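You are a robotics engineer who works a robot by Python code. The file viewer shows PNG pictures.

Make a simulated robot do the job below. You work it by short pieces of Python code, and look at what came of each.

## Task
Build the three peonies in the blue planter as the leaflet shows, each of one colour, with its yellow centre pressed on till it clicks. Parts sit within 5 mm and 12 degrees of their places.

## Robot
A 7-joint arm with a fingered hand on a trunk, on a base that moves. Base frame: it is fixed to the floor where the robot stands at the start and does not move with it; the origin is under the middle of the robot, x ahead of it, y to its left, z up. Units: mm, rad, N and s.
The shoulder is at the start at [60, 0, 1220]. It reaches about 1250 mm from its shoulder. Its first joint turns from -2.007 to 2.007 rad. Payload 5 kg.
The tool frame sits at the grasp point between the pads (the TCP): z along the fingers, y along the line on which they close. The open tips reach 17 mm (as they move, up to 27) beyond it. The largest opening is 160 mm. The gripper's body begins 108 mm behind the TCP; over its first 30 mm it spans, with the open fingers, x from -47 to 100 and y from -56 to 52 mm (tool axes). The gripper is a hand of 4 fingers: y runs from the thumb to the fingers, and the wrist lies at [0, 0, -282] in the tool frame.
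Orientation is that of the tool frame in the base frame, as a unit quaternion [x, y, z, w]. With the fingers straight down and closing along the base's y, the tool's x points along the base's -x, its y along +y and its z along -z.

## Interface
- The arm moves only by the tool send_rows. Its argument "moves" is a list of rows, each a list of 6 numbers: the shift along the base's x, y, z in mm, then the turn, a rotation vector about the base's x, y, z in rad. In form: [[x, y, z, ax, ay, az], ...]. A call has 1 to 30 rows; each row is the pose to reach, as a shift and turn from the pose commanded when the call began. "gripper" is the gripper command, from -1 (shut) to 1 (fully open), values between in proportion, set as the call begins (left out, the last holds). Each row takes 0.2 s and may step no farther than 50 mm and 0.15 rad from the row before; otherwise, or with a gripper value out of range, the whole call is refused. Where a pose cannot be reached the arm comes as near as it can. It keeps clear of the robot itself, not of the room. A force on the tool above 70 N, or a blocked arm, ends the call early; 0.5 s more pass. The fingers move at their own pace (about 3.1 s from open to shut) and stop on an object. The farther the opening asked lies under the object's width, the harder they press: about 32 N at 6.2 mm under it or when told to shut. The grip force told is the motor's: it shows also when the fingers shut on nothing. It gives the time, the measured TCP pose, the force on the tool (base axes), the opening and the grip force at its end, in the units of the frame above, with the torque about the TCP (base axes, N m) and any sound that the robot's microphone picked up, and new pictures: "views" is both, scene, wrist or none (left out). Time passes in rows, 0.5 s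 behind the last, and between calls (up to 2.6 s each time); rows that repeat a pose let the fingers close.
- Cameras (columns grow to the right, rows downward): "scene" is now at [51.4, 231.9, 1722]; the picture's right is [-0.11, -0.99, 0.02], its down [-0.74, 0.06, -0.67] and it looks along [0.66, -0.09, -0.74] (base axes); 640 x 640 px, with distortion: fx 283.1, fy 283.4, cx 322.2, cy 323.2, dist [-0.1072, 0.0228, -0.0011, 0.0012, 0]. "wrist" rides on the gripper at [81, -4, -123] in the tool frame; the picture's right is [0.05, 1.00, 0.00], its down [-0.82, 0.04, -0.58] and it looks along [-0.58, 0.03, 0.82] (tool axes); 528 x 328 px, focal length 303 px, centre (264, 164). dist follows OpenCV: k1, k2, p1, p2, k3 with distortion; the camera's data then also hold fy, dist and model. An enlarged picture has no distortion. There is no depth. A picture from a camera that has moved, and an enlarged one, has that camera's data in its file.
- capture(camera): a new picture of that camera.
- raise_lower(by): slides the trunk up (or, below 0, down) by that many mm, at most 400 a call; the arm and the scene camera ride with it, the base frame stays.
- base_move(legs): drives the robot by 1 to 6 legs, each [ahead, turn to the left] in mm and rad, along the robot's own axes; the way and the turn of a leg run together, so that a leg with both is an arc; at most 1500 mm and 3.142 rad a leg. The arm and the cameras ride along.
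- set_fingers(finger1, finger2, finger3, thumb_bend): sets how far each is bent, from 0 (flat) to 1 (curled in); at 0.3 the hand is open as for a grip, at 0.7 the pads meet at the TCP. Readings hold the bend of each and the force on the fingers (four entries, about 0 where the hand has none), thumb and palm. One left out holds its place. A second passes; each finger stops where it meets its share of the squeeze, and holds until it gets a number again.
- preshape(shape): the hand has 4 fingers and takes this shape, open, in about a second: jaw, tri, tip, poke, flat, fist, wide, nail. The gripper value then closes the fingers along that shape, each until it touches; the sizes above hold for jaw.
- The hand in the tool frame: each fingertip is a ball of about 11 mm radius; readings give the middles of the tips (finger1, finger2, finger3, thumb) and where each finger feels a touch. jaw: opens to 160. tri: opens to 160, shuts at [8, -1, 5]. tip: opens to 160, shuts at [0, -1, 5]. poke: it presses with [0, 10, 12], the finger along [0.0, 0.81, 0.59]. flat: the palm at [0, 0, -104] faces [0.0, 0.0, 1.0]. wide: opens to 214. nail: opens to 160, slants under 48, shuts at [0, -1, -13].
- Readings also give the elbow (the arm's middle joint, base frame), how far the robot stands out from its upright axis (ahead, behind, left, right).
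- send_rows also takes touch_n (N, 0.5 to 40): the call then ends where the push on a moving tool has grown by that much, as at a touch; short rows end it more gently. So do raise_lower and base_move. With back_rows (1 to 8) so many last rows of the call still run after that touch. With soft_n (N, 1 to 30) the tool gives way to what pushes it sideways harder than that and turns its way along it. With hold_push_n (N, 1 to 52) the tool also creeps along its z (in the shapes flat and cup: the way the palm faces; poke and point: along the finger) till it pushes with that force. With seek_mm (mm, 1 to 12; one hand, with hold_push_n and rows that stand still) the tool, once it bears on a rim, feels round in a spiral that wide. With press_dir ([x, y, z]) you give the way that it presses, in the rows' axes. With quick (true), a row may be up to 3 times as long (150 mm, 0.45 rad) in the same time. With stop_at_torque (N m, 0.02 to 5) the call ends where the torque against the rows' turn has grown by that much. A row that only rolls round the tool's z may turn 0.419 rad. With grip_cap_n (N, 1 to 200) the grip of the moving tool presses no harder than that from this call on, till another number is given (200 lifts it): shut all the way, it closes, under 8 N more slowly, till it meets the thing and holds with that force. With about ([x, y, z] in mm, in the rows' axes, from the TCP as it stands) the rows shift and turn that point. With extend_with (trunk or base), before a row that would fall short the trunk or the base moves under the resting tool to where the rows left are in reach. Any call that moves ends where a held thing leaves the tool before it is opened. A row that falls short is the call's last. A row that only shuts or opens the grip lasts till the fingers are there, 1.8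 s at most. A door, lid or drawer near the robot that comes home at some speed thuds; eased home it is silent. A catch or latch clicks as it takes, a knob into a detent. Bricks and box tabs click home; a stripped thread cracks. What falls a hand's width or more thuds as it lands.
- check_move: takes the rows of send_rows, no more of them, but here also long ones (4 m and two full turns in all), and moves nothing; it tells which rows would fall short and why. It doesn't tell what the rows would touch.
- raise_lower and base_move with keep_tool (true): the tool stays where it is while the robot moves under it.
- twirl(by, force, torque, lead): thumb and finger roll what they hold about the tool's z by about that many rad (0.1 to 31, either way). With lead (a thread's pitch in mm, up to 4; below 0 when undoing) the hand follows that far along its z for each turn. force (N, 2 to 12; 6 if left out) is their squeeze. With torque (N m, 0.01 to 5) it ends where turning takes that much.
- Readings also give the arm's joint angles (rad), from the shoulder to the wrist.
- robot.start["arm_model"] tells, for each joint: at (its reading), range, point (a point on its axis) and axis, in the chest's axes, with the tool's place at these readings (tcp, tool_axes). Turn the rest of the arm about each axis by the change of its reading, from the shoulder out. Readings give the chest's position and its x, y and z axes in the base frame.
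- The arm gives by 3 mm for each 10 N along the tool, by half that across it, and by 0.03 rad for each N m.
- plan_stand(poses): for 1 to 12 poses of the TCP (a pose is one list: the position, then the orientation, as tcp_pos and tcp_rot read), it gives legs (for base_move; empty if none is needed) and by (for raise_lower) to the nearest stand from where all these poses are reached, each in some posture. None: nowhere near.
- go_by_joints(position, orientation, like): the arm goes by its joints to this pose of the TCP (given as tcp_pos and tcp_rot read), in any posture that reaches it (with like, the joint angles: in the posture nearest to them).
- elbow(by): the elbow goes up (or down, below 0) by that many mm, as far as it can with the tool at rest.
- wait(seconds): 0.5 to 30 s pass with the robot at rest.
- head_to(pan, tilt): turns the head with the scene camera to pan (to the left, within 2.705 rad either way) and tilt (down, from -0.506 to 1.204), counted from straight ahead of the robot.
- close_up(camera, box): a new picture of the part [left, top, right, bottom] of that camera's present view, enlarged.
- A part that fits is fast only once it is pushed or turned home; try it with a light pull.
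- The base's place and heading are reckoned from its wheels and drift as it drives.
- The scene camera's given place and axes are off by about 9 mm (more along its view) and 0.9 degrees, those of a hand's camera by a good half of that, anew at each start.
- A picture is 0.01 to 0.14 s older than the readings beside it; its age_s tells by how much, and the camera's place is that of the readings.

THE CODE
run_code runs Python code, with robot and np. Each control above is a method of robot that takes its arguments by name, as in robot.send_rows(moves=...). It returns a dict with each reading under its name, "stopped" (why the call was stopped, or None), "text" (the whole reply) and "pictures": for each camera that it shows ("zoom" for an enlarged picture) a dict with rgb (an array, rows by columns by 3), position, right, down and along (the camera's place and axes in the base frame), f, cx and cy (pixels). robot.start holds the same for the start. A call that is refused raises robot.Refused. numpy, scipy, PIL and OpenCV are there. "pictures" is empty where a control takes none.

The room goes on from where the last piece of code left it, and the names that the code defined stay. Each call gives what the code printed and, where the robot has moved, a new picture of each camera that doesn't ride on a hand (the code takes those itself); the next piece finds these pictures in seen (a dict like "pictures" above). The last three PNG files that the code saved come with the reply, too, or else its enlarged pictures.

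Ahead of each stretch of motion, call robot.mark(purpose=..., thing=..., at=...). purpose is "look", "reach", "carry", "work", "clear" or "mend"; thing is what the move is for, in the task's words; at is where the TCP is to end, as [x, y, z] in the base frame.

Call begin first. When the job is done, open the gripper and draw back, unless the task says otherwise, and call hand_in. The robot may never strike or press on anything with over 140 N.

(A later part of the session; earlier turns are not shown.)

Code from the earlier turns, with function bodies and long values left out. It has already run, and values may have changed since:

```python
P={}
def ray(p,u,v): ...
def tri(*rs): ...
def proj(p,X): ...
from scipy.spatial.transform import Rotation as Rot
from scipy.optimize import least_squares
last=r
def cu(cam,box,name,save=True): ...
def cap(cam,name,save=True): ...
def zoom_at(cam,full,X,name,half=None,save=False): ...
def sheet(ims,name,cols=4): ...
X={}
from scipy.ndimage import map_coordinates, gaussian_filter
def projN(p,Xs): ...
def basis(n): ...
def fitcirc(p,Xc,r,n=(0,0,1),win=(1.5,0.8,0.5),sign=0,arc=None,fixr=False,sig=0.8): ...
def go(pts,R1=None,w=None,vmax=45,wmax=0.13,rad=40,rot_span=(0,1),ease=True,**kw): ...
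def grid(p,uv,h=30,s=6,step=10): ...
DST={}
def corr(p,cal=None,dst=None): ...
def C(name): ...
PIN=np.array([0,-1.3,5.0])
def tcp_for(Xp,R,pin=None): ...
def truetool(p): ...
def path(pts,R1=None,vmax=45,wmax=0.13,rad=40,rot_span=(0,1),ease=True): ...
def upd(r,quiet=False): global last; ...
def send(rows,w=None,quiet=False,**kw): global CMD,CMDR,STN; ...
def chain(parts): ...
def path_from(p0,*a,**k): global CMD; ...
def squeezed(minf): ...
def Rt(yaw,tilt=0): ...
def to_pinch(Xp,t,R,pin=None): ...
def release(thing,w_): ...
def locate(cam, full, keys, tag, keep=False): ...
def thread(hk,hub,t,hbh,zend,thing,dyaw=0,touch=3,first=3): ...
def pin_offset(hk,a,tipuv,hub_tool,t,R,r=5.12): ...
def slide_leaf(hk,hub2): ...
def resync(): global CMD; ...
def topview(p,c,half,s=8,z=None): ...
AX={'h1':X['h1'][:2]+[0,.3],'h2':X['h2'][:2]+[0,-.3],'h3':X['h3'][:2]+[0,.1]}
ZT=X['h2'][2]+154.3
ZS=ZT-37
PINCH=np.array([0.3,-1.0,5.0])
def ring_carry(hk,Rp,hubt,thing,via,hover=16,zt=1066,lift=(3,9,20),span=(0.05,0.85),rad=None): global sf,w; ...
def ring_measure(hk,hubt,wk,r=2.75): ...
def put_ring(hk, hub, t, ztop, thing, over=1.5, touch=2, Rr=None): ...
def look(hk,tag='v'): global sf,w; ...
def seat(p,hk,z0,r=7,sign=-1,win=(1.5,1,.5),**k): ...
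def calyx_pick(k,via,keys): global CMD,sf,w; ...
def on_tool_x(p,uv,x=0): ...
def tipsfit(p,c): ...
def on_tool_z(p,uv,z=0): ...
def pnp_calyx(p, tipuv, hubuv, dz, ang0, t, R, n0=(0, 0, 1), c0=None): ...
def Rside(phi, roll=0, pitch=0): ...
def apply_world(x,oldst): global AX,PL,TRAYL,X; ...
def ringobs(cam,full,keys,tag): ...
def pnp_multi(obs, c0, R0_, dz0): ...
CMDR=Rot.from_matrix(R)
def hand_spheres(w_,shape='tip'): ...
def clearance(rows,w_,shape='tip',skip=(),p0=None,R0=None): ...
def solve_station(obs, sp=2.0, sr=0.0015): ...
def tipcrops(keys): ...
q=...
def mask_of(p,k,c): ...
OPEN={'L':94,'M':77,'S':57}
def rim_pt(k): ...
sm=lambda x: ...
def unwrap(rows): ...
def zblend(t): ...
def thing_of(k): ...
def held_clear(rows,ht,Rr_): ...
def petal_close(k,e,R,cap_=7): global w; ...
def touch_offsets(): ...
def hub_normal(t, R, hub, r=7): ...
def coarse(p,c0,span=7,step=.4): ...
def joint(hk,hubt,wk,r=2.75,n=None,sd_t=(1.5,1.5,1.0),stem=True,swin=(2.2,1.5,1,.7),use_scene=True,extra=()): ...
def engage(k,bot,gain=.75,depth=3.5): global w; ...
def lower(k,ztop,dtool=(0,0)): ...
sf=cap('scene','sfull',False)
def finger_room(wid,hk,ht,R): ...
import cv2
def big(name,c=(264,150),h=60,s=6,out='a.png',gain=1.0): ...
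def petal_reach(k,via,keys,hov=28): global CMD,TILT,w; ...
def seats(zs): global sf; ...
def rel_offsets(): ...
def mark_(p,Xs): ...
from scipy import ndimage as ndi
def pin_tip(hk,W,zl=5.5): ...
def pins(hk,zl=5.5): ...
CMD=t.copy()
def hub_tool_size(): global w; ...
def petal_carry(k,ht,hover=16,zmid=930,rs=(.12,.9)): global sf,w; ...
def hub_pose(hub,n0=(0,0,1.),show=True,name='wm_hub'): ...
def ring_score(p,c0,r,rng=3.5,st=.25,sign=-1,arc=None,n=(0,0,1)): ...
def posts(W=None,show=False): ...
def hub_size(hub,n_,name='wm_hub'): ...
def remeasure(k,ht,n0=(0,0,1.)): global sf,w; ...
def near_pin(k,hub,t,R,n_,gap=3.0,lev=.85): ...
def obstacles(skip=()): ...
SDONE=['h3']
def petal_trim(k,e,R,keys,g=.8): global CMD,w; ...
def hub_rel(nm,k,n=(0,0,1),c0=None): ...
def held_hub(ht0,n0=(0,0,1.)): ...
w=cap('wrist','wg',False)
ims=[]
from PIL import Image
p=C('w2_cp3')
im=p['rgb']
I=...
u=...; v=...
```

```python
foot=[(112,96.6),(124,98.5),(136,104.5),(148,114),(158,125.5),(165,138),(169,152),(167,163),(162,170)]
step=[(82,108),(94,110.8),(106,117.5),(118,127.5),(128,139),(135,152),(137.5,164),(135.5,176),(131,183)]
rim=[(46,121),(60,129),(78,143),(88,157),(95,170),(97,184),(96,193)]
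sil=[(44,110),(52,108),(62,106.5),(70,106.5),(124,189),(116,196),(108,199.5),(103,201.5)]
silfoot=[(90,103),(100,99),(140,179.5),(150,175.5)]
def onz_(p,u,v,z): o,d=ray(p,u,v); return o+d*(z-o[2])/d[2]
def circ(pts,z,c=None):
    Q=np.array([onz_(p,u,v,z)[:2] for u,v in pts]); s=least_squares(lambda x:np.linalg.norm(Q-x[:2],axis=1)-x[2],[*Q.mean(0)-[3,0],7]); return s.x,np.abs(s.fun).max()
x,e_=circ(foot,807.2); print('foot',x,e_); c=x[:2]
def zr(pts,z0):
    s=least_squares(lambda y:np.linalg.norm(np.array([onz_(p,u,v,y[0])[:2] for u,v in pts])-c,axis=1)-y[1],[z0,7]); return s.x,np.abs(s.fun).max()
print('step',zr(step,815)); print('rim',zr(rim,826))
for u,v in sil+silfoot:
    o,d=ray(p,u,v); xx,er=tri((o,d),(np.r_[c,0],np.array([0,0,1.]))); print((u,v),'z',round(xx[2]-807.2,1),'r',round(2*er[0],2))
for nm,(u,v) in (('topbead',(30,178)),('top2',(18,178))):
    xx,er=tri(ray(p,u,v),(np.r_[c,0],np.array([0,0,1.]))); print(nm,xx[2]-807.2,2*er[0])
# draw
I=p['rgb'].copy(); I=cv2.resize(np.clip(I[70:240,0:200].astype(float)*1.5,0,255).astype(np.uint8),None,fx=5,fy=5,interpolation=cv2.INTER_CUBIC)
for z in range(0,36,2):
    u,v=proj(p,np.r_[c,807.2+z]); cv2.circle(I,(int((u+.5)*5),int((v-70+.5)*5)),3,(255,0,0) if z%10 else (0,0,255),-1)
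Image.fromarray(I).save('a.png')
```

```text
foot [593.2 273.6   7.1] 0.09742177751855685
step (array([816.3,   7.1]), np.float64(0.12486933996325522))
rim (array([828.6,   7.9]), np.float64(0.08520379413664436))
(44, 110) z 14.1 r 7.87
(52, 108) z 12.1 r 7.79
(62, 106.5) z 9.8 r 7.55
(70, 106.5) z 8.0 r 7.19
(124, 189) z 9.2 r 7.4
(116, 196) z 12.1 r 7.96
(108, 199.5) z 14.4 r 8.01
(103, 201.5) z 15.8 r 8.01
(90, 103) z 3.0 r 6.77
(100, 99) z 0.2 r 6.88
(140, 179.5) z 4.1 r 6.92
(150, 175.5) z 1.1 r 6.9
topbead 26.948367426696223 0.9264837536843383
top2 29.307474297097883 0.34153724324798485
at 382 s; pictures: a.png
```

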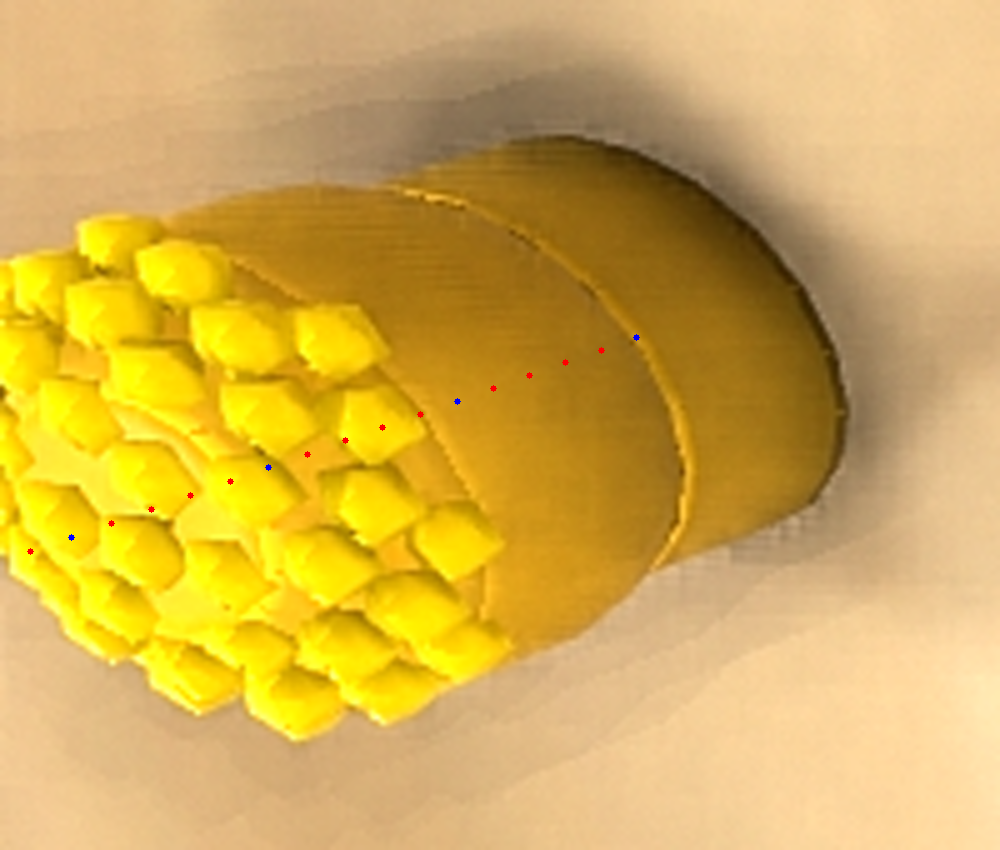

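```python
ZTR=807.2
PROF=np.array([(0,6.95),(3,6.95),(6,6.95),(9,7.0),(10,7.45),(12,7.85),(14,8),(17,8),(20,8),(21.4,8),(22.2,8.35),(23.2,8.0),(24.5,6.4),(25.6,4.0),(26.2,1.5)])
def yellowness(p,sig=.7):
    im=p['rgb'].astype(float); im=np.stack([gaussian_filter(im[...,c],sig) for c in range(3)],-1)
    return (np.minimum(im[...,0],im[...,1]*1.25)-im[...,2])/(im.max(-1)+12)
def c_outline(p,B,n_,prof=None,N=72):
    # outline points of the body of revolution: (z,r,theta) on the silhouette, not hidden by the body itself
    prof=PROF if prof is None else prof
    zz=np.r_[np.linspace(0,21.4,30),np.linspace(21.7,prof[-1,0],12)]; rr=np.interp(zz,prof[:,0],prof[:,1]); e1,e2,n_=basis(n_)
    th=np.linspace(0,2*np.pi,N*2,endpoint=False); D=np.cos(th)[:,None]*e1+np.sin(th)[:,None]*e2
    Q=B+zz[:,None,None]*n_+rr[:,None,None]*D[None]; uv=projN(p,Q).reshape(-1,2); c=np.array(proj(p,B+13*n_))
    ang=np.arctan2(*(uv-c).T[::-1]); rad=np.linalg.norm(uv-c,axis=1); out=[]
    Z=np.repeat(zz,len(th)); Rr=np.repeat(rr,len(th)); Th=np.tile(th,len(zz))
    for a_ in np.linspace(-np.pi,np.pi,N,endpoint=False):
        m=np.where(np.abs((ang-a_+np.pi)%(2*np.pi)-np.pi)<np.pi/N*.6)[0]
        if len(m): i=m[rad[m].argmax()]; out.append((Z[i],Rr[i],Th[i],*uv[i]))
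    out=np.array(out); T_=np.roll(out[:,3:],-2,0)-np.roll(out[:,3:],2,0); Nn=np.c_[T_[:,1],-T_[:,0]]; Nn/=np.linalg.norm(Nn,axis=1)[:,None]
    return out,Nn
def c_edges(p,B,n_,win,Y=None):
    Y=yellowness(p) if Y is None else Y; o,Nn=c_outline(p,B,n_); sc=p['f']/((B-p['position'])@p['along']); ds=np.linspace(-win,win,41); E=[]
    for q,nn in zip(o,Nn):
        uv=q[3:]+ds[:,None]*sc*nn; val=map_coordinates(Y,[uv[:,1],uv[:,0]],order=1,mode='nearest')
        hi=np.percentile(val[:8],60); lo=np.percentile(val[-8:],40)
        if hi<.55 or hi-lo<.22: continue
        k=np.where(val>(hi+lo)/2)[0].max()
        if k>=40: continue
        d=ds[k]+(val[k]-(hi+lo)/2)/(val[k]-val[k+1])*(ds[1]-ds[0]); E.append((*q[:3],*(q[3:]+d*sc*nn),*nn,sc))
    return np.array(E).reshape(-1,8)
def c_res(p,E,B,n_,n_ref):
    e1,e2,_=basis(n_ref); n_=n_/np.linalg.norm(n_); e1=e1-(e1@n_)*n_; e1/=np.linalg.norm(e1); e2n=np.cross(n_,e1); e2=e2n*np.sign(e2n@e2)
    Q=B+E[:,:1]*n_+E[:,1:2]*(np.cos(E[:,2:3])*e1+np.sin(E[:,2:3])*e2)
    return ((E[:,3:5]-projN(p,Q))*E[:,5:7]).sum(1)/E[:,7]
def c_draw(p,B,n_,E=None,h=40,s=5):
    u0,v0=np.round(proj(p,B+13*np.array(n_))).astype(int); I=np.pad(p['rgb'],((h,h),(h,h),(0,0)))[v0:v0+2*h,u0:u0+2*h]; I=cv2.resize(I,None,fx=s,fy=s,interpolation=cv2.INTER_CUBIC)
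    f=lambda u,v:(int(round((u-u0+h+.5)*s-.5)),int(round((v-v0+h+.5)*s-.5)))
    for q in c_outline(p,B,n_)[0]: cv2.circle(I,f(*q[3:]),1,(255,0,0),-1)
    if E is not None:
        for q in E: cv2.circle(I,f(*q[3:5]),1,(0,80,255),-1)
    return I
def c_stand(p,B,wins=(4,2.5,1.2,.8)):
    B=np.array(B,float); up=np.array([0,0,1.]); Y=yellowness(p); m=Y>.62; lab,nl=ndi.label(m); u,v=proj(p,B+13*up)
    cs=[(np.hypot(*(np.array(ndi.center_of_mass(lab==i+1))-[v,u])),i) for i in range(nl) if (lab==i+1).sum()>200]; i=min(cs)[1]; vv,uu=ndi.center_of_mass(lab==i+1)
    B[:2]=onz_(p,uu,vv,B[2]+13)[:2]
    for win in wins[1:]:
        E=c_edges(p,B,up,win,Y); wt=np.where(E[:,0]>21.5,.4,1)
        s=least_squares(lambda x:(c_res(p,E,np.r_[x[:2],B[2]],up,up)-x[2])*wt,[*B[:2],0],loss='cauchy',f_scale=.15); B[:2]=s.x[:2]
    r_=c_res(p,E,B,up,up); print('   centre',B.round(1),'grow',s.x[2].round(2),'n',len(E),'res foot/side/top',[np.median(r_[m]).round(2) if m.any() else None for m in (E[:,0]<.5,(E[:,0]>.5)&(E[:,0]<21.5),E[:,0]>21.5)])
    return B,E
ims=[]
for k in ('cp1','cp2','cp3'):
    p=C('q_'+k); B,E=c_stand(p,np.r_[X[k][:2],ZTR]); X[k]=B; ims.append(c_draw(p,B,(0,0,1.),E,h=35,s=5))
sheet(ims,'a.png',3)
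```

```text
centre [572.5 443.2 807.2] grow 0.04 n 69 res foot/side/top [np.float64(0.03), np.float64(0.03), np.float64(0.03)]
   centre [583.9 358.9 807.2] grow 0.01 n 72 res foot/side/top [np.float64(0.01), np.float64(0.01), np.float64(0.04)]
   centre [595.4 274.5 807.2] grow -0.02 n 72 res foot/side/top [np.float64(-0.01), np.float64(-0.03), np.float64(0.03)]
at 382 s; pictures: a.png
```

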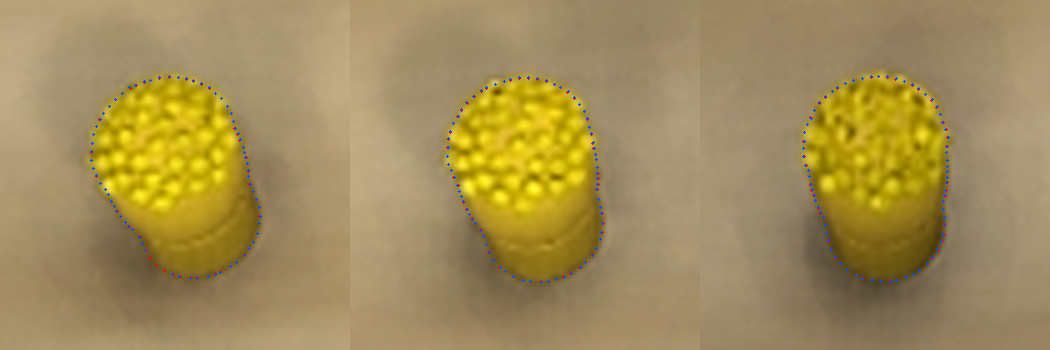

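```python
print(PINCH,PIN)
_obst2=obstacles; CLEFT=['cp3','cp2','cp1']
def obstacles(skip=()):
    O_,N_=_obst2(skip); O_=list(O_)
    for i in (1,2,3):
        for z in (812,818,825): O_.append([*X['cx%d'%i][:2],z,7 if z<820 else 4]); N_.append('post cx%d'%i)
        for z in (812,820,828,834): O_.append([*X['lf%d'%i][:2],z,10 if z<825 else 6]); N_.append('post lf%d'%i)
    for k in CLEFT:
        if k not in skip:
            for z in (813,825): O_.append([*X[k][:2],z,9]); N_.append(k)
    return np.array(O_),N_
HG=18.5; CT=3.2; PC=np.array([.4,-1.,4.8])
down=np.array([[0,0,z,0,0,0] for z in (-40,-80,-120)],float)
for k in CLEFT:
    for yaw in (-82,-70,-57,-45):
        Rg=Rt(yaw,CT); T=tcp_for(X[k]+[0,0,HG],Rg,PC); print(k,yaw,clearance(down,34,'tip',skip=(k,),p0=T+[0,0,120],R0=Rg))
for hk in AX:
    for yaw in (-57,-45,-35):
        Rg=Rt(yaw,CT); T=tcp_for(np.r_[AX[hk],ZS+32+HG],Rg,PC); print(hk,yaw,clearance(down,34,'tip',skip=(hk,),p0=T+[0,0,120],R0=Rg))
```

```text
[ 0.3 -1.   5. ] [ 0.  -1.3  5. ]
cp3 -82 (np.float64(20.7), 3.0, [0.0, 27.0, 6.0, 11.0], 'post cx3')
cp3 -70 (np.float64(21.7), 3.0, [0.0, 27.0, 6.0, 11.0], 'post cx3')
cp3 -57 (np.float64(9.4), 3.0, [30.0, 105.0, 0.0, 11.0], 'post cx2')
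cp3 -45 (np.float64(-3.3), 3.0, [30.0, 105.0, 0.0, 11.0], 'post cx2')
cp2 -82 (np.float64(20.5), 3.0, [0.0, 27.0, 6.0, 11.0], 'post cx2')
cp2 -70 (np.float64(21.5), 3.0, [0.0, 27.0, 6.0, 11.0], 'post cx2')
cp2 -57 (np.float64(9.4), 3.0, [30.0, 105.0, 0.0, 11.0], 'post cx1')
cp2 -45 (np.float64(-3.2), 3.0, [30.0, 105.0, 0.0, 11.0], 'post cx1')
cp1 -82 (np.float64(20.4), 3.0, [0.0, 27.0, 6.0, 11.0], 'post cx1')
cp1 -70 (np.float64(21.3), 3.0, [-30.0, 122.0, -12.0, 11.0], 'post lf1')
cp1 -57 (np.float64(24.6), 3.0, [0.0, 27.0, 6.0, 11.0], 'post cx1')
cp1 -45 (np.float64(29.0), 3.0, [0.0, 27.0, 6.0, 11.0], 'post cx1')
h1 -57 (np.float64(18.5), 3.0, [0.0, -30.0, 4.0, 12.0], 'stemh1')
h1 -45 (np.float64(18.5), 3.0, [0.0, -30.0, 4.0, 12.0], 'stemh1')
h1 -35 (np.float64(18.5), 3.0, [0.0, -30.0, 4.0, 12.0], 'stemh1')
h2 -57 (np.float64(18.5), 3.0, [0.0, -30.0, 4.0, 12.0], 'stemh2')
h2 -45 (np.float64(18.5), 3.0, [0.0, -30.0, 4.0, 12.0], 'stemh2')
h2 -35 (np.float64(18.5), 3.0, [0.0, -30.0, 4.0, 12.0], 'stemh2')
h3 -57 (np.float64(18.5), 3.0, [0.0, -30.0, 4.0, 12.0], 'stemh3')
h3 -45 (np.float64(18.5), 3.0, [0.0, -30.0, 4.0, 12.0], 'stemh3')
h3 -35 (np.float64(18.5), 3.0, [0.0, -30.0, 4.0, 12.0], 'stemh3')
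at 382 s; pictures: none, as the robot has not moved
```

```python
CNAME='yellow centre'; CYAW=(-70,-45); CW=34
def c_measure(k,tag='wp'):
    global w
    w=cap('wrist',tag); W=corr(w); t,R=truetool(w); p=corr(zoom_at('wrist',W,X[k]+[0,0,13],tag+'_c'))
    B,E=c_stand(p,X[k]); up=np.array([0,0,1.]); pos=p['position']
    # free depth from the size
    def f(x): return np.r_[c_res(p,E,x,up,up)*np.where(E[:,0]>21.5,.3,1)/.12,(x[2]-ZTR)/1.0]
    Bs=least_squares(f,B,loss='cauchy',f_scale=1.5).x
    tz=zblend(t); Bz=pos+(B-pos)*(pos[2]+tz[2]-t[2]-ZTR)/(pos[2]-ZTR)
    e=to_pinch(Bz+[0,0,HG],t,R,PC); es=to_pinch(Bs+[0,0,HG],t,R,PC); print('   tool',t.round(1),'read',last['tcp_pos'],'LEFT',e,'by size',es)
    Image.fromarray(c_draw(p,B,up,E,h=150,s=2)).save('a.png')
    return e,es,t,R
def centre_reach(k,via,hov=30):
    global CMD
    resync(); Rg=Rt(CYAW[0],CT); T=tcp_for(X[k]+[0,0,HG],Rg,PC)
    rows=path(via+[T+[0,0,120],T+[0,0,hov]],Rg,rad=[20]+[70]*(len(via)-1)+[60],rot_span=(.1,.85),wmax=.14)
    print('   rows',len(rows),[clearance(rows[2:]-rows[2],w_,'tip',p0=CMD+rows[2,:3],R0=Rot.from_rotvec(rows[2,3:])*CMDR) for w_ in (CW,100)])
    return rows,T
rows,T=centre_reach('cp3',[CMD+[0,0,30],[615,235,1072]])
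```

```text
rows 14 [(np.float64(20.6), 12.0, [0.0, -30.0, 4.0, 12.0], 'cp3'), (np.float64(20.8), 12.0, [0.0, 60.0, 6.0, 11.0], 'post cx3')]
at 382 s; pictures: none, as the robot has not moved
```

```python
robot.mark(purpose='reach',thing=CNAME,at=T.tolist())
upd(robot.preshape(shape='tip')); print(last['fingertips'])
send(rows,w=CW)
e,es,t,R=c_measure('cp3')
```

```text
t 382.4 p [698.3, 12.5, 1041.2] yaw/tilt [-59.9, 1.9, 1.4] F [0.1, 0.1, 0.2] w 159.8 gf 0.1 ff [0.1, 0.1, 0.1, 0.0, 0.0, 0.1] stop None []
[[29.9, 116.8, -9.3], [0.4, 89.0, 7.2], [-30.2, 117.7, -9.3], [0.4, -89.7, 5.3]]
t 385.7 p [597.6, 275.0, 857.7] yaw/tilt [-69.8, 3.0, 1.3] F [-0.6, -0.6, -0.2] w 35.7 gf 3.2 ff [0.0, 0.0, 0.0, 0.0, 0.0, 0.0] stop None []
   cmd [596.2 274.4 860.5] read-cmd [ 1.4  0.6 -2.8]
   centre [596.1 273.4 807.2] grow 0.09 n 72 res foot/side/top [np.float64(0.11), np.float64(0.03), np.float64(0.19)]
   tool [597.6 273.2 857.6] read [597.6, 275.0, 857.7] LEFT [ 0.2 -2.3 27. ] by size [ 0.9 -2.3 25.7]
at 386 s; pictures: scene, wp.png, a.png
```

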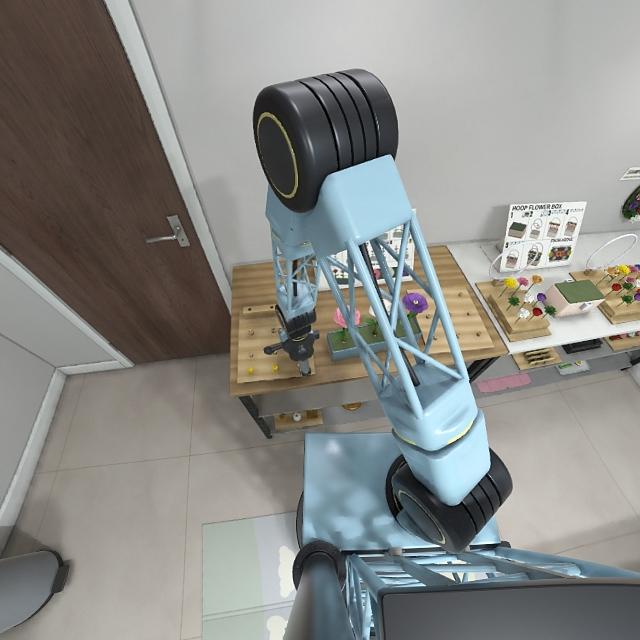

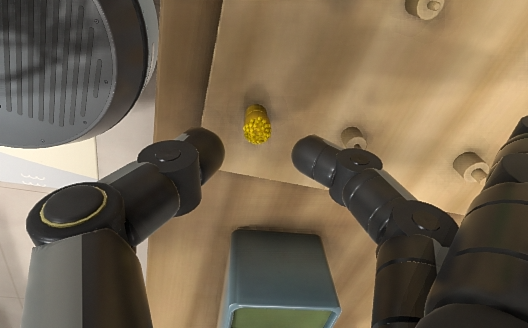

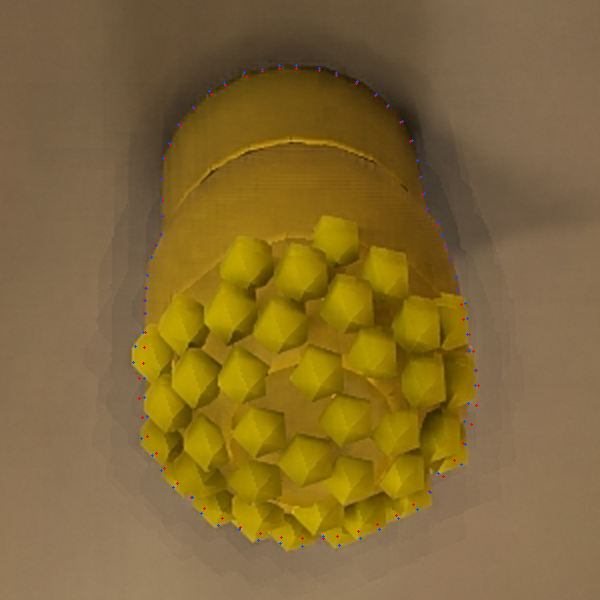

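```python
PROF=np.array([(0,7.03),(3,7.0),(6,7.0),(9,7.0),(10,7.45),(12,7.85),(14,8),(17,8),(20,8),(21.4,8),(22.2,8.45),(23.3,8.15),(24.6,6.55),(25.7,4.1),(26.3,1.5)])
CMD=t.copy(); dd=R@e; robot.mark(purpose='reach',thing=CNAME,at=(CMD+dd).tolist())
go([CMD+dd],None,vmax=12)
e,es,t,R=c_measure('cp3'); CMD=t.copy(); print(last['fingertips'])
```

```text
t 387.0 p [596.6, 274.0, 831.2] yaw/tilt [-69.8, 3.0, 1.3] F [-0.5, 0.5, 0.1] w 35.6 gf 0.1 ff [0.0, 0.0, 0.0, 0.0, 0.0, 0.1] stop None []
   cmd [596.9 273.3 830.5] read-cmd [-0.3  0.7  0.7]
   centre [595.2 274.5 807.2] grow 0.04 n 71 res foot/side/top [np.float64(0.07), np.float64(0.01), np.float64(0.12)]
   tool [595.6 273.5 829.8] read [596.6, 274.0, 831.2] LEFT [ 0.3  0.7 -0.2] by size [ 1.1  0.7 -1.4]
[[30.4, 125.3, -15.1], [-0.2, 27.6, 5.9], [-30.1, 125.0, -14.2], [-0.1, -30.1, 4.1]]
at 387 s; pictures: scene, wp.png, a.png
```

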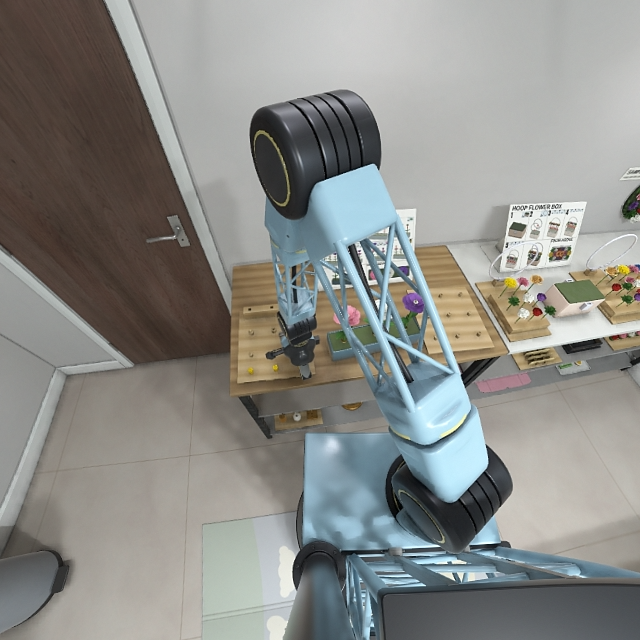

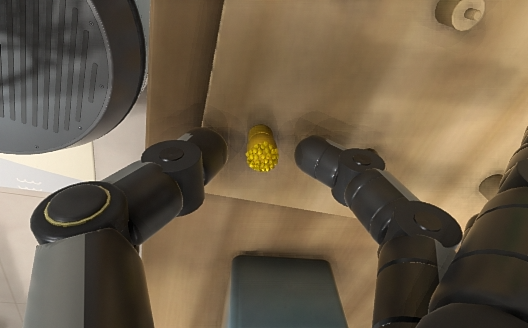

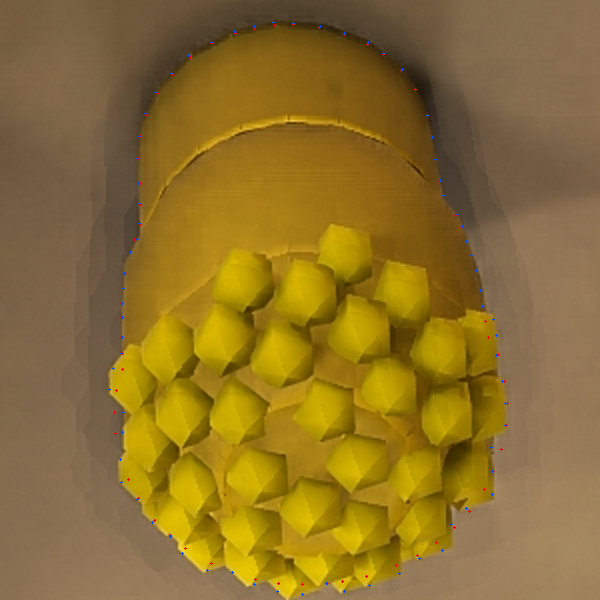

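```python
def c_pose(pics,B,n_,prior,wins=(1.5,.9,.6),show='a.png'):
    # pose of a held centre from its outline in one or two pictures
    B=np.array(B,float); n_=np.array(n_,float); Ys=[yellowness(p) for p in pics]
    for win in wins:
        Es=[c_edges(p,B,n_,win*(1 if p['cam']=='wrist' else 1.5),Y) for p,Y in zip(pics,Ys)]; nr=n_.copy()
        def f(x):
            nn=np.r_[x[3:5],1]; nn/=np.linalg.norm(nn); rr=[]
            for p,E in zip(pics,Es):
                if len(E)<5: continue
                sd=np.where(E[:,0]>21.5,.45,.12)*(1 if p['cam']=='wrist' else 2.5); r_=c_res(p,E,x[:3],nn,nr)/sd
                rr.append(np.sign(r_)*np.sqrt(4*np.log1p(r_**2/4)))
            rr.append(prior(x[:3],nn)); return np.concatenate(rr)
        s=least_squares(f,np.r_[B,n_[:2]/n_[2]],x_scale=[1,1,1,.05,.05]); B=s.x[:3]; n_=np.r_[s.x[3:5],1]; n_/=np.linalg.norm(n_)
    sd=np.sqrt(np.diag(np.linalg.inv(s.jac.T@s.jac)))
    print('   bottom',B.round(1),'tilt',np.degrees(n_[:2]).round(1),'sd',sd[:3].round(2).tolist(),np.degrees(sd[3:]).round(1).tolist(),'n',[len(E) for E in Es],'cost',round(s.cost,1))
    if show: sheet([c_draw(p,B,n_,E,*((150,2) if p['cam']=='wrist' else (50,6))) for p,E in zip(pics,Es)],show,2)
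    return B,n_
def centre_close(k,cap_=10):
    global w
    robot.mark(purpose='reach',thing=CNAME,at=CMD.tolist())
    send([[0]*6],w=0,grip_cap_n=cap_); ok=squeezed(cap_*.7); print('   tips',last['fingertips'],last.get('touch'))
    w=cap('wrist','wg'); W=corr(w); t,R=truetool(w); p=corr(zoom_at('wrist',W,X[k]+[0,0,13],'wg_c')); tz=zblend(t)
    B0,E=c_stand(p,X[k]); zt=ZTR-(tz[2]-t[2])
    B,n_=c_pose([p],B0,(0,0,1.),lambda B,n:np.r_[(B[2]-zt)/.6,n[:2]/.05])
    bt=R.T@(B-t); nt=R.T@n_; print('   in tool: bottom',bt,'axis',nt.round(3).tolist(),'at grip height',bt+nt*HG); return ok,bt,nt
ok,bt,nt=centre_close('cp3')
```

```text
t 388.9 p [596.8, 273.7, 831.3] yaw/tilt [-69.8, 3.0, 1.3] F [-0.8, 0.1, 0.0] w 12.8 gf 10.0 ff [0.0, 7.9, 0.1, 0.0, 7.6, 0.1] stop None ['mean force: [-0.09, 0.11, -0.05]', 'touch: [-, [1.3, 8.0, 5.4], -, [1.7, -8.1, 4.1]]']
   cmd [595.6 273.5 829.8] read-cmd [1.2 0.2 1.5]
   tips [[30.3, 114.1, -6.7], [-0.3, 15.1, 5.2], [-30.0, 113.2, -6.6], [0.9, -17.5, 3.5]] [None, [1.3, 8.0, 5.4], None, [1.7, -8.1, 4.1]]
   centre [595.1 274.3 807.2] grow 0.13 n 55 res foot/side/top [np.float64(0.15), np.float64(0.09), np.float64(0.21)]
   bottom [594.8 274.8 807.7] tilt [ 1.  -0.9] sd [0.11, 0.19, 0.44] [0.4, 0.5] n [54] cost 11.0
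   in tool: bottom [ 1.7 -1.6 22.2] axis [-0.016, 0.068, -0.998] at grip height [ 1.4 -0.3  3.7]
at 389 s; pictures: scene, wg.png, a.png
```

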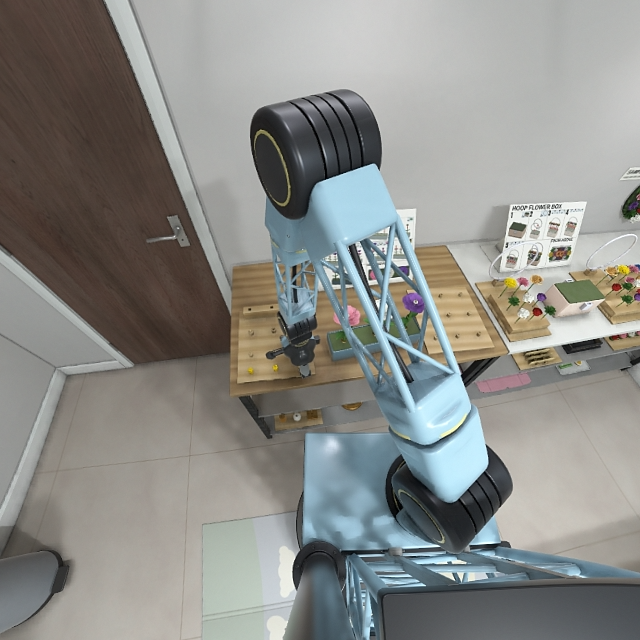

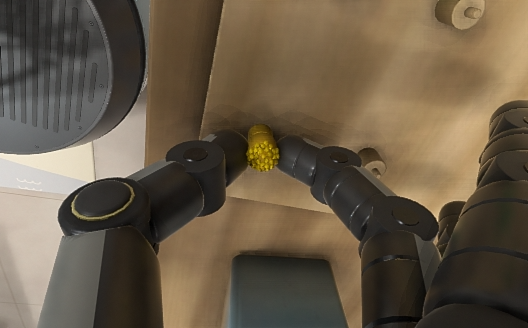

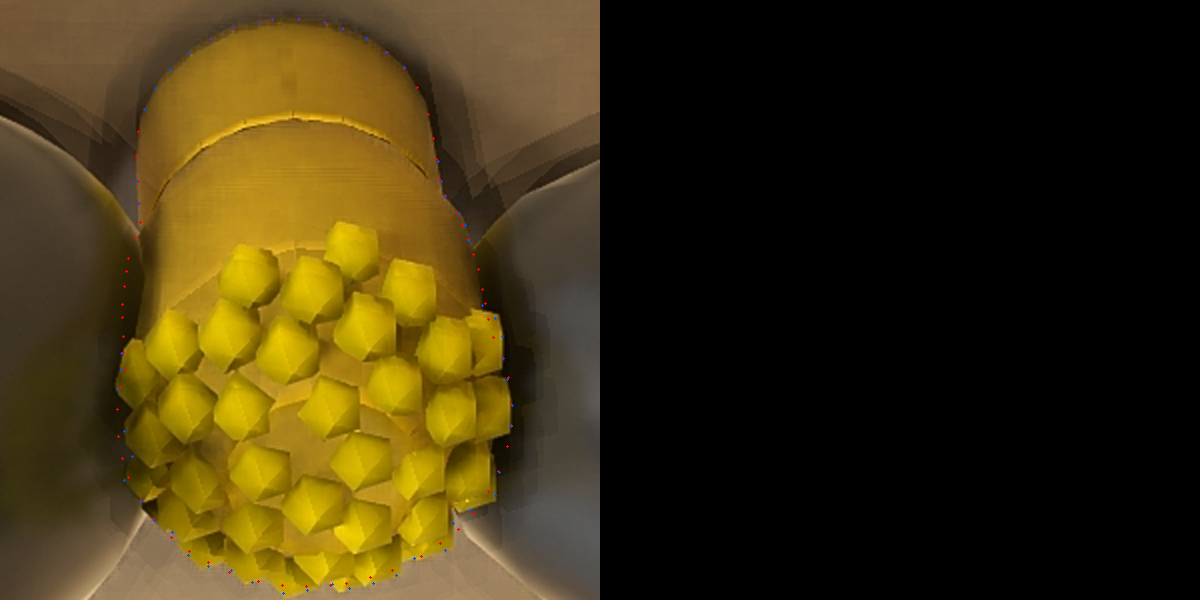

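```python
def centre_carry(k,hk,bt,nt,gap=14):
    global w,sf
    Rp=Rt(CYAW[1],CT); n1=Rp.apply(nt); Rp=Rot.from_rotvec(np.cross(n1,[0,0,1.])*.6)*Rp
    if k in CLEFT: CLEFT.remove(k)
    T=tcp_for([*AX[hk],ZT+gap],Rp,np.array(bt)); zt=T[2]+20
    v=np.r_[AX['h1'],0]-np.r_[CMD[:2],0]; L_=np.linalg.norm(v); mid=np.r_[CMD[:2],0]+v*max(0,(L_-125))/L_; mid[2]=zt
    r1=np.array([[0,0,z,0,0,0] for z in (3,9,20)],float)
    r2=path_from(CMD+[0,0,20],[[CMD[0],CMD[1],920],mid,[T[0],T[1],zt],T],Rp,rad=[50,55,20],rot_span=(.15,.9))
    r2=r2[1:] if np.linalg.norm(r2[1,:3])<35 else r2
    rows=chain([r1,r2]); c1=clearance(rows[3:]-rows[2],14,'tip',p0=CMD+rows[2,:3]); c2=held_clear(rows[3:],np.array(bt)-[0,0,7],8); print('   rows',len(rows),'hand',c1,'held',c2)
    assert c2[0]>4 and c1[0]>8
    robot.mark(purpose='carry',thing=CNAME,at=T.tolist())
    send(rows); assert not last['stopped']; print('   touch',last.get('touch'))
    w=cap('wrist','wc'); sf=cap('scene','sfull',False); locate('scene',sf,['h1','h2','h3'],'sm')
    s=zoom_at('scene',corr(sf),np.r_[AX[hk],ZT+8],'sc'); a=zoom_at('wrist',corr(w),np.r_[AX[hk],ZT+8],'wz',half=60)
    u,v=np.round(proj(corr(s),np.r_[AX[hk],ZT+12])).astype(int)
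    sheet([a['rgb'],cv2.resize(s['rgb'][v-55:v+55,u-88:u+88],None,fx=3,fy=3,interpolation=cv2.INTER_CUBIC)],'b.png',2)
centre_carry('cp3','h1',bt,nt)
```

```text
rows 13 hand (np.float64(14.1), 10.0, [0.0, -20.0, 4.0, 12.0], 'Sh1') held (np.float64(14.4), 9.0, 'stemh1')
t 392.0 p [673.1, 122.3, 1059.9] yaw/tilt [-45.2, 2.8, 2.2] F [-0.3, 0.8, -0.7] w 12.6 gf 10.1 ff [0.0, 8.3, 0.0, 0.0, 8.1, 0.0] stop None ['touch: [-, [0.5, 7.9, 5.7], -, [1.8, -8.4, 3.7]]']
   cmd [ 671.8  122.5 1058.6] read-cmd [ 1.3 -0.2  1.3]
   touch [None, [0.5, 7.9, 5.7], None, [1.8, -8.4, 3.7]]
   h1 [0.1 0.6] 9.48 0.123 
   h2 [0.  0.6] 9.46 0.155 
   h3 [0.  0.5] 9.47 0.158 
   scene station [-0.  -0.1 -0. ] 0.2
at 392 s; pictures: scene, wc.png, b.png
```

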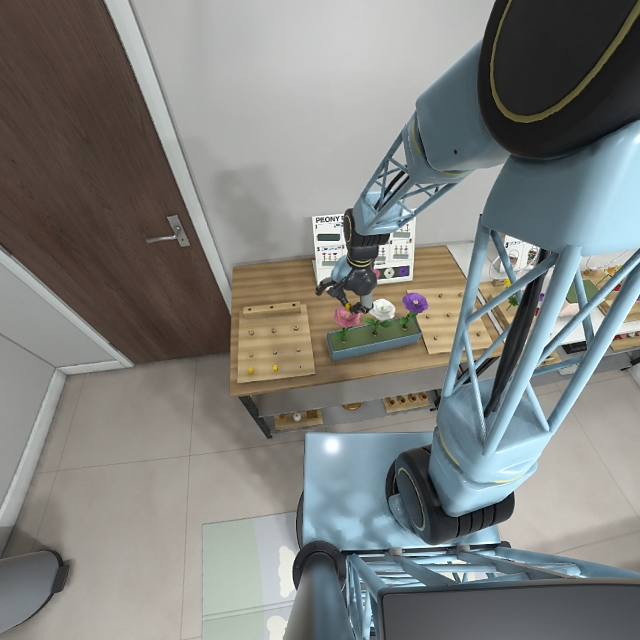

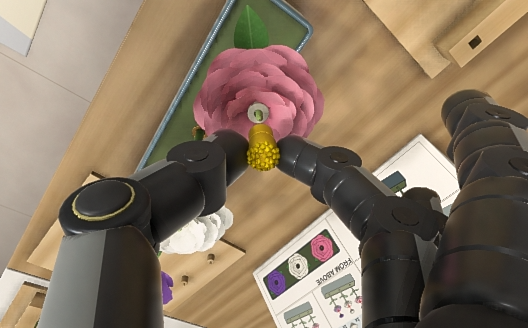

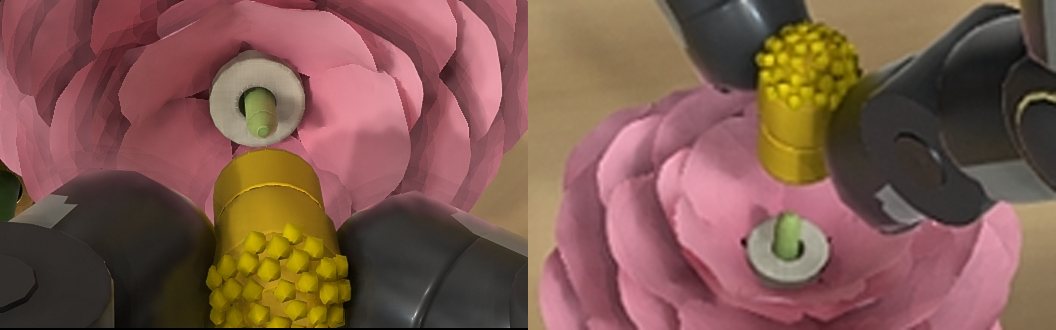

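```python
ZH=ZS+26.9
def c_joint(hk,bt,nt,use_pin=True):
    DST.pop(('wrist',w['st']),None); W=corr(w); t,R=truetool(w); pos=W['position']; obs=[]
    if use_pin:
        q=pin_tip(hk,W)
        if q is not None: obs.append((q[0],ray(C(q[1]),*q[2:])[1],.25))
    g=np.r_[AX[hk],ZH]; p=corr(zoom_at('wrist',W,g,'wm_S')); vd=(g-pos)[:2]; a0=np.arctan2(-vd[1],-vd[0])
    hb,sc=ring_score(p,g,7.0,rng=3); hb,r_,e=fitcirc(p,hb,7.0,sign=-1,win=(.7,.5)); print('   S hub',(hb-g)[:2].round(1),round(r_,2),round(e,2),round(sc))
    if abs(r_-7)<.2 and e<.12: obs.append((g+np.r_[HOFF.get(hk,np.zeros(2)),0],(hb-pos)/np.linalg.norm(hb-pos),.25 if hk in HOFF else .5))
    if len(obs)==2 and hk not in HOFF:
        o_=onz_(p,*proj(p,hb),ZH); pt=pos+obs[0][1]*(ZT-pos[2])/obs[0][1][2]; HOFF[hk]=(o_-pt)[:2]; print('   hub off pin',HOFF[hk].round(2))
    B0=t+R@np.array(bt); n0=R@np.array(nt); a=corr(zoom_at('wrist',W,B0+13*n0,'wm_c')); s=C('sc'); pics=[a,s]; Ys=[yellowness(q) for q in pics]
    x=np.r_[np.zeros(6),B0,n0[:2]/n0[2]]; tr=np.array(last['tcp_pos'])-t
    def parts(x):
        Rr=Rot.from_rotvec(x[3:6]); nn=np.r_[x[9:],1]; nn/=np.linalg.norm(nn); B=x[6:9]
        return Rr,B,nn,pos+Rr.inv().apply(B-pos-x[:3]),Rr.inv().apply(nn)
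    for win in (2.5,1.5,.9,.6):
        Rr,B,nn,Bw,nw=parts(x); Es=[c_edges(a,Bw,nw,min(win,1.5),Ys[0]),c_edges(s,B,nn,win*1.4,Ys[1])]; nr=[nw,nn]
        def f(x):
            Rr,B,nn,Bw,nw=parts(x); rr=[x[:3]/1.0,x[3:6]/.0012,(x[:3]-tr)/1.6]
            for Xk,v,sd in obs: rr.append(np.cross(Xk-pos-x[:3],Rr.apply(v))/sd)
            for p,E,b_,n_,r0,m in zip(pics,Es,(Bw,B),(nw,nn),nr,(1.5,4.)):
                if len(E)<5: continue
                r_=c_res(p,E,b_,n_,r0)/(np.where(E[:,0]>21.5,.4,.12)*m*max(1,win)); rr.append(np.sign(r_)*np.sqrt(4*np.log1p(r_**2/4)))
            rr.append((R.T@(Bw-t)-bt)/np.array([1.5,1.,.7])); rr.append((R.T@nw-nt)/.08); return np.concatenate(rr)
        so=least_squares(f,x,x_scale=[1,1,1,.001,.001,.001,1,1,1,.05,.05]); x=so.x
    Rr,B,nn,Bw,nw=parts(x); sd=np.sqrt(np.diag(np.linalg.inv(so.jac.T@so.jac)))
    sheet([c_draw(a,Bw,nw,Es[0],150,2),c_draw(s,B,nn,Es[1],50,6)],'a.png',2)
    DST[('wrist',w['st'])]=x[:6]; t,R=truetool(w)
    print('   station',x[:3].round(1),'cost',round(so.cost,1),'n',[len(E) for E in Es],'in tool',(R.T@(B-t)).round(1),'sd',sd[6:9].round(2).tolist())
    print('   BOTTOM OFF',(B[:2]-AX[hk]).round(2).tolist(),'gap',round(B[2]-ZT,1),'tilt',np.degrees(nn[:2]).round(1))
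    return B,nn,t,R
HOFF={}
B,n_,t,R=c_joint('h1',bt,nt)
q=pin_tip('h1',corr(w)); p=C('pt_h1'); I=p['rgb'].copy(); cv2.circle(I,(int(round(q[2])),int(round(q[3]))),1,(255,0,0),-1); P['tmp']={'rgb':I}; big('tmp',q[2:],60,4,'b.png')
```

```text
pin width h1 2.556292733304664
   S hub [-0.  -0.1] 6.97 0.04 60
   station [ 0.3 -0.2  0. ] cost 6.2 n [58, 53] in tool [ 1.8 -1.3 22. ] sd [0.51, 0.15, 0.71]
   BOTTOM OFF [0.63, -0.57] gap 15.8 tilt [0.2 0.2]
   pin width h1 2.526191803006544
Traceback (most recent call last):
  File "code216", line 35, in <module>
    q=pin_tip('h1',corr(w)); p=C('pt_h1'); I=p['rgb'].copy(); cv2.circle(I,(int(round(q[2])),int(round(q[3]))),1,(255,0,0),-1); P['tmp']={'rgb':I}; big('tmp',q[2:],60,4,'b.png')
                                                                                      ~^^^
TypeError: 'NoneType' object is not subscriptable
at 392 s; pictures: a.png
```

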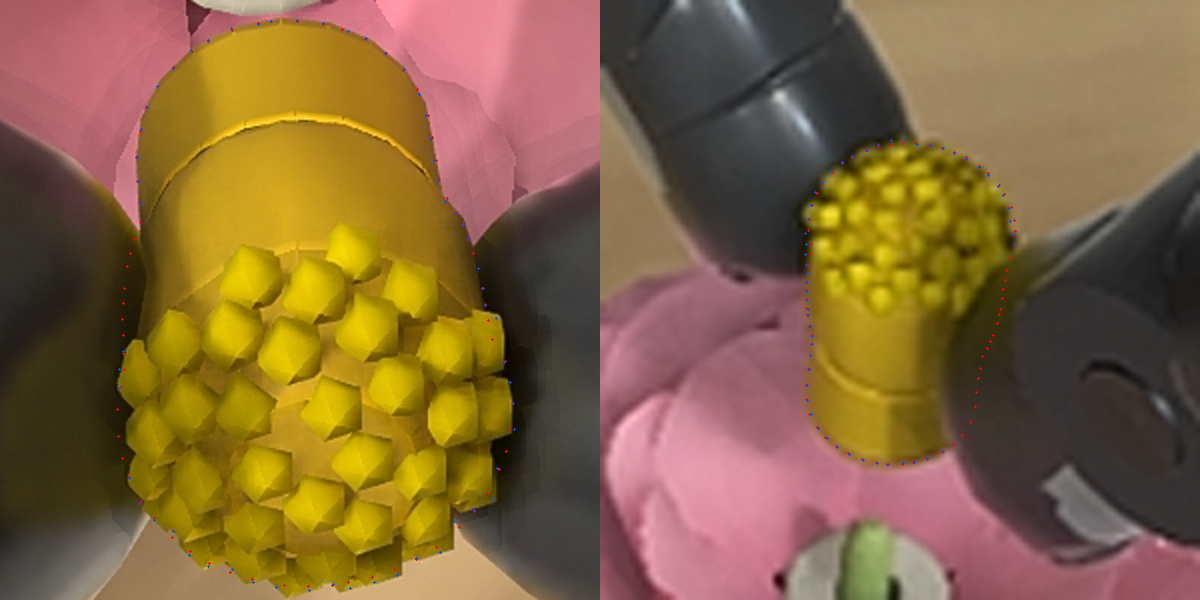

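```python
p=C('pt_h1'); uv=proj(p,np.r_[AX['h1'],ZT]); print(uv)
I=grid(p,uv,h=50,s=6); cv2.circle(I,(int((uv[0]-round(uv[0])+50.5)*6),int((uv[1]-round(uv[1])+50.5)*6)),3,(0,0,255),-1)
s=C('sc'); uv=proj(s,np.r_[AX['h1'],ZT]); print(uv); J=grid(s,uv,h=25,s=12); cv2.circle(J,(int((uv[0]-round(uv[0])+25.5)*12),int((uv[1]-round(uv[1])+25.5)*12)),3,(0,0,255),-1)
sheet([I,J],'a.png',2)
```

```text
[263.9 164. ]
[316.2 330.6]
at 392 s; pictures: a.png
```

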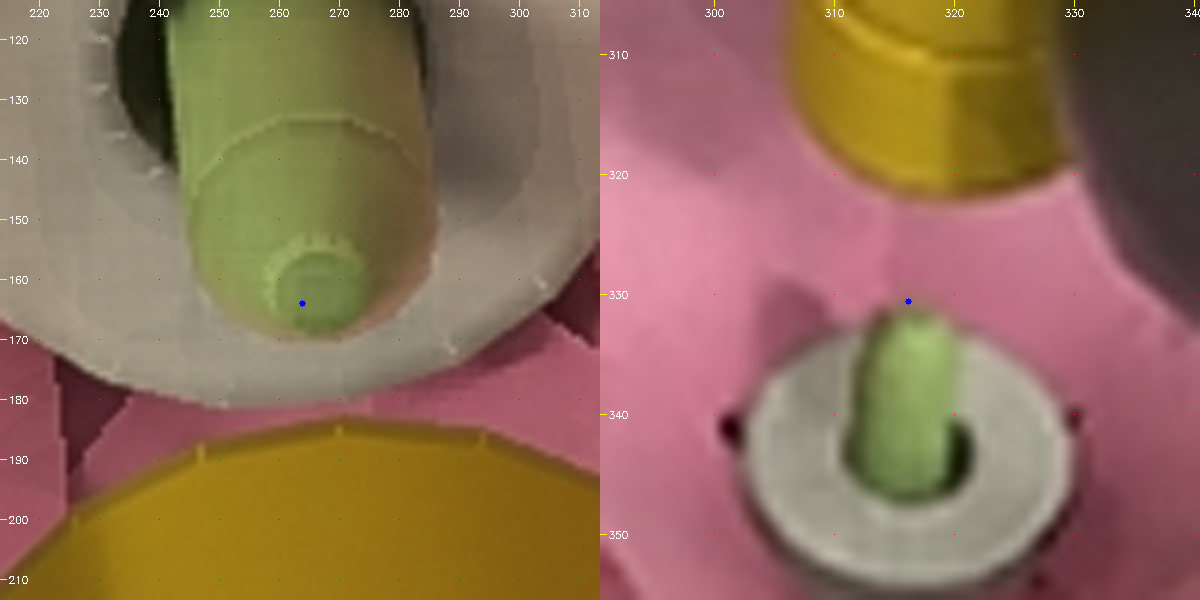

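```python
def c_joint(hk,bt,nt):
    DST.pop(('wrist',w['st']),None); W=corr(w); t,R=truetool(w); pos=W['position']; s=C('sc')
    g=np.r_[AX[hk],ZH]; p=corr(zoom_at('wrist',W,g,'wm_S'))
    hb,sc=ring_score(p,g,7.0,rng=3); hb,r_,e=fitcirc(p,hb,7.0,sign=-1,win=(.7,.5)); okw=abs(r_-7)<.2 and e<.12
    hs,sc2=ring_score(s,g,7.0,rng=2); hs,rs_,es=fitcirc(s,hs,7.0,sign=-1,win=(1,.8)); oks=abs(rs_-6.9)<.35 and es<.15
    print('   S hub wrist',(hb-g)[:2].round(1),round(r_,2),round(e,2),okw,'scene',(hs-g)[:2].round(1),round(rs_,2),round(es,2),oks)
    vw=(hb-pos)/np.linalg.norm(hb-pos); vs=(hs-s['position'])/np.linalg.norm(hs-s['position']); ho=np.r_[HOFF.get(hk,np.zeros(2)),9.0]
    B0=t+R@np.array(bt); n0=R@np.array(nt); a=corr(zoom_at('wrist',W,B0+13*n0,'wm_c')); pics=[a,s]; Ys=[yellowness(q) for q in pics]
    x=np.r_[np.zeros(6),B0,n0[:2]/n0[2],g]; tr=np.array(last['tcp_pos'])-t; H0,sH=HEST.get(hk,(np.r_[AX[hk]-ho[:2],ZH+.4],np.array([.5,.5,.7])))
    def parts(x):
        Rr=Rot.from_rotvec(x[3:6]); nn=np.r_[x[9:11],1]; nn/=np.linalg.norm(nn); B=x[6:9]
        return Rr,B,nn,pos+Rr.inv().apply(B-pos-x[:3]),Rr.inv().apply(nn)
    for win in (2.5,1.5,.9,.6):
        Rr,B,nn,Bw,nw=parts(x); Es=[c_edges(a,Bw,nw,min(win,1.5),Ys[0]),c_edges(s,B,nn,win*1.4,Ys[1])]; nr=[nw,nn]
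        def f(x):
            Rr,B,nn,Bw,nw=parts(x); H=x[11:]; rr=[x[:3]/1.0,x[3:6]/.0012,(x[:3]-tr)/1.6,(H-H0)/sH]
            if okw: rr.append(np.cross(H-pos-x[:3],Rr.apply(vw))/.1)
            if oks: rr.append(np.cross(H-s['position'],vs)/.15)
            for p,E,b_,n_,r0,m in zip(pics,Es,(Bw,B),(nw,nn),nr,(1.5,4.)):
                if len(E)<5: continue
                r_=c_res(p,E,b_,n_,r0)/(np.where(E[:,0]>21.5,.4,.12)*m*max(1,win)); rr.append(np.sign(r_)*np.sqrt(4*np.log1p(r_**2/4)))
            rr.append((R.T@(Bw-t)-bt)/np.array([1.5,1.,.7])); rr.append((R.T@nw-nt)/.08); return np.concatenate(rr)
        so=least_squares(f,x,x_scale=[1,1,1,.001,.001,.001,1,1,1,.05,.05,1,1,1]); x=so.x
    Rr,B,nn,Bw,nw=parts(x); Cv=np.linalg.inv(so.jac.T@so.jac); A_=np.zeros((3,14)); A_[:,6:9]=np.eye(3); A_[:,11:]=-np.eye(3); sd=np.sqrt(np.diag(A_@Cv@A_.T))
    sheet([c_draw(a,Bw,nw,Es[0],150,2),c_draw(s,B,nn,Es[1],50,6)],'a.png',2)
    DST[('wrist',w['st'])]=x[:6]; t,R=truetool(w); tip=x[11:]+ho; HEST[hk]=(x[11:].copy(),np.array([.25,.2,.3]))
    print('   station',x[:3].round(1),'cost',round(so.cost,1),'n',[len(E) for E in Es],'in tool',(R.T@(B-t)).round(1),'tip-model',(tip-np.r_[AX[hk],ZT]).round(1))
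    print('   BOTTOM - TIP',(B-tip).round(2).tolist(),'sd',sd.round(2).tolist(),'tilt',np.degrees(nn[:2]).round(1))
    return B,nn,t,R,tip
HEST={}; HOFF={'h1':np.array([.35,.2])}
B,n_,t,R,tip=c_joint('h1',bt,nt)
print(proj(C('pt_h1'),tip),proj(C('sc'),tip))
```

```text
S hub wrist [-0.  -0.1] 6.97 0.04 True scene [-0.6 -0.8] 6.8 0.06 True
   station [-0.5 -0.3  0.7] cost 9.3 n [59, 50] in tool [ 2.  -1.3 21.6] tip-model [ 0.1 -0.6 -1.4]
   BOTTOM - TIP [-0.46, -0.01, 18.3] sd [0.28, 0.18, 0.58] tilt [-0.1  0.4]
[266.1 163.1] [317.1 332.2]
at 392 s; pictures: a.png
```

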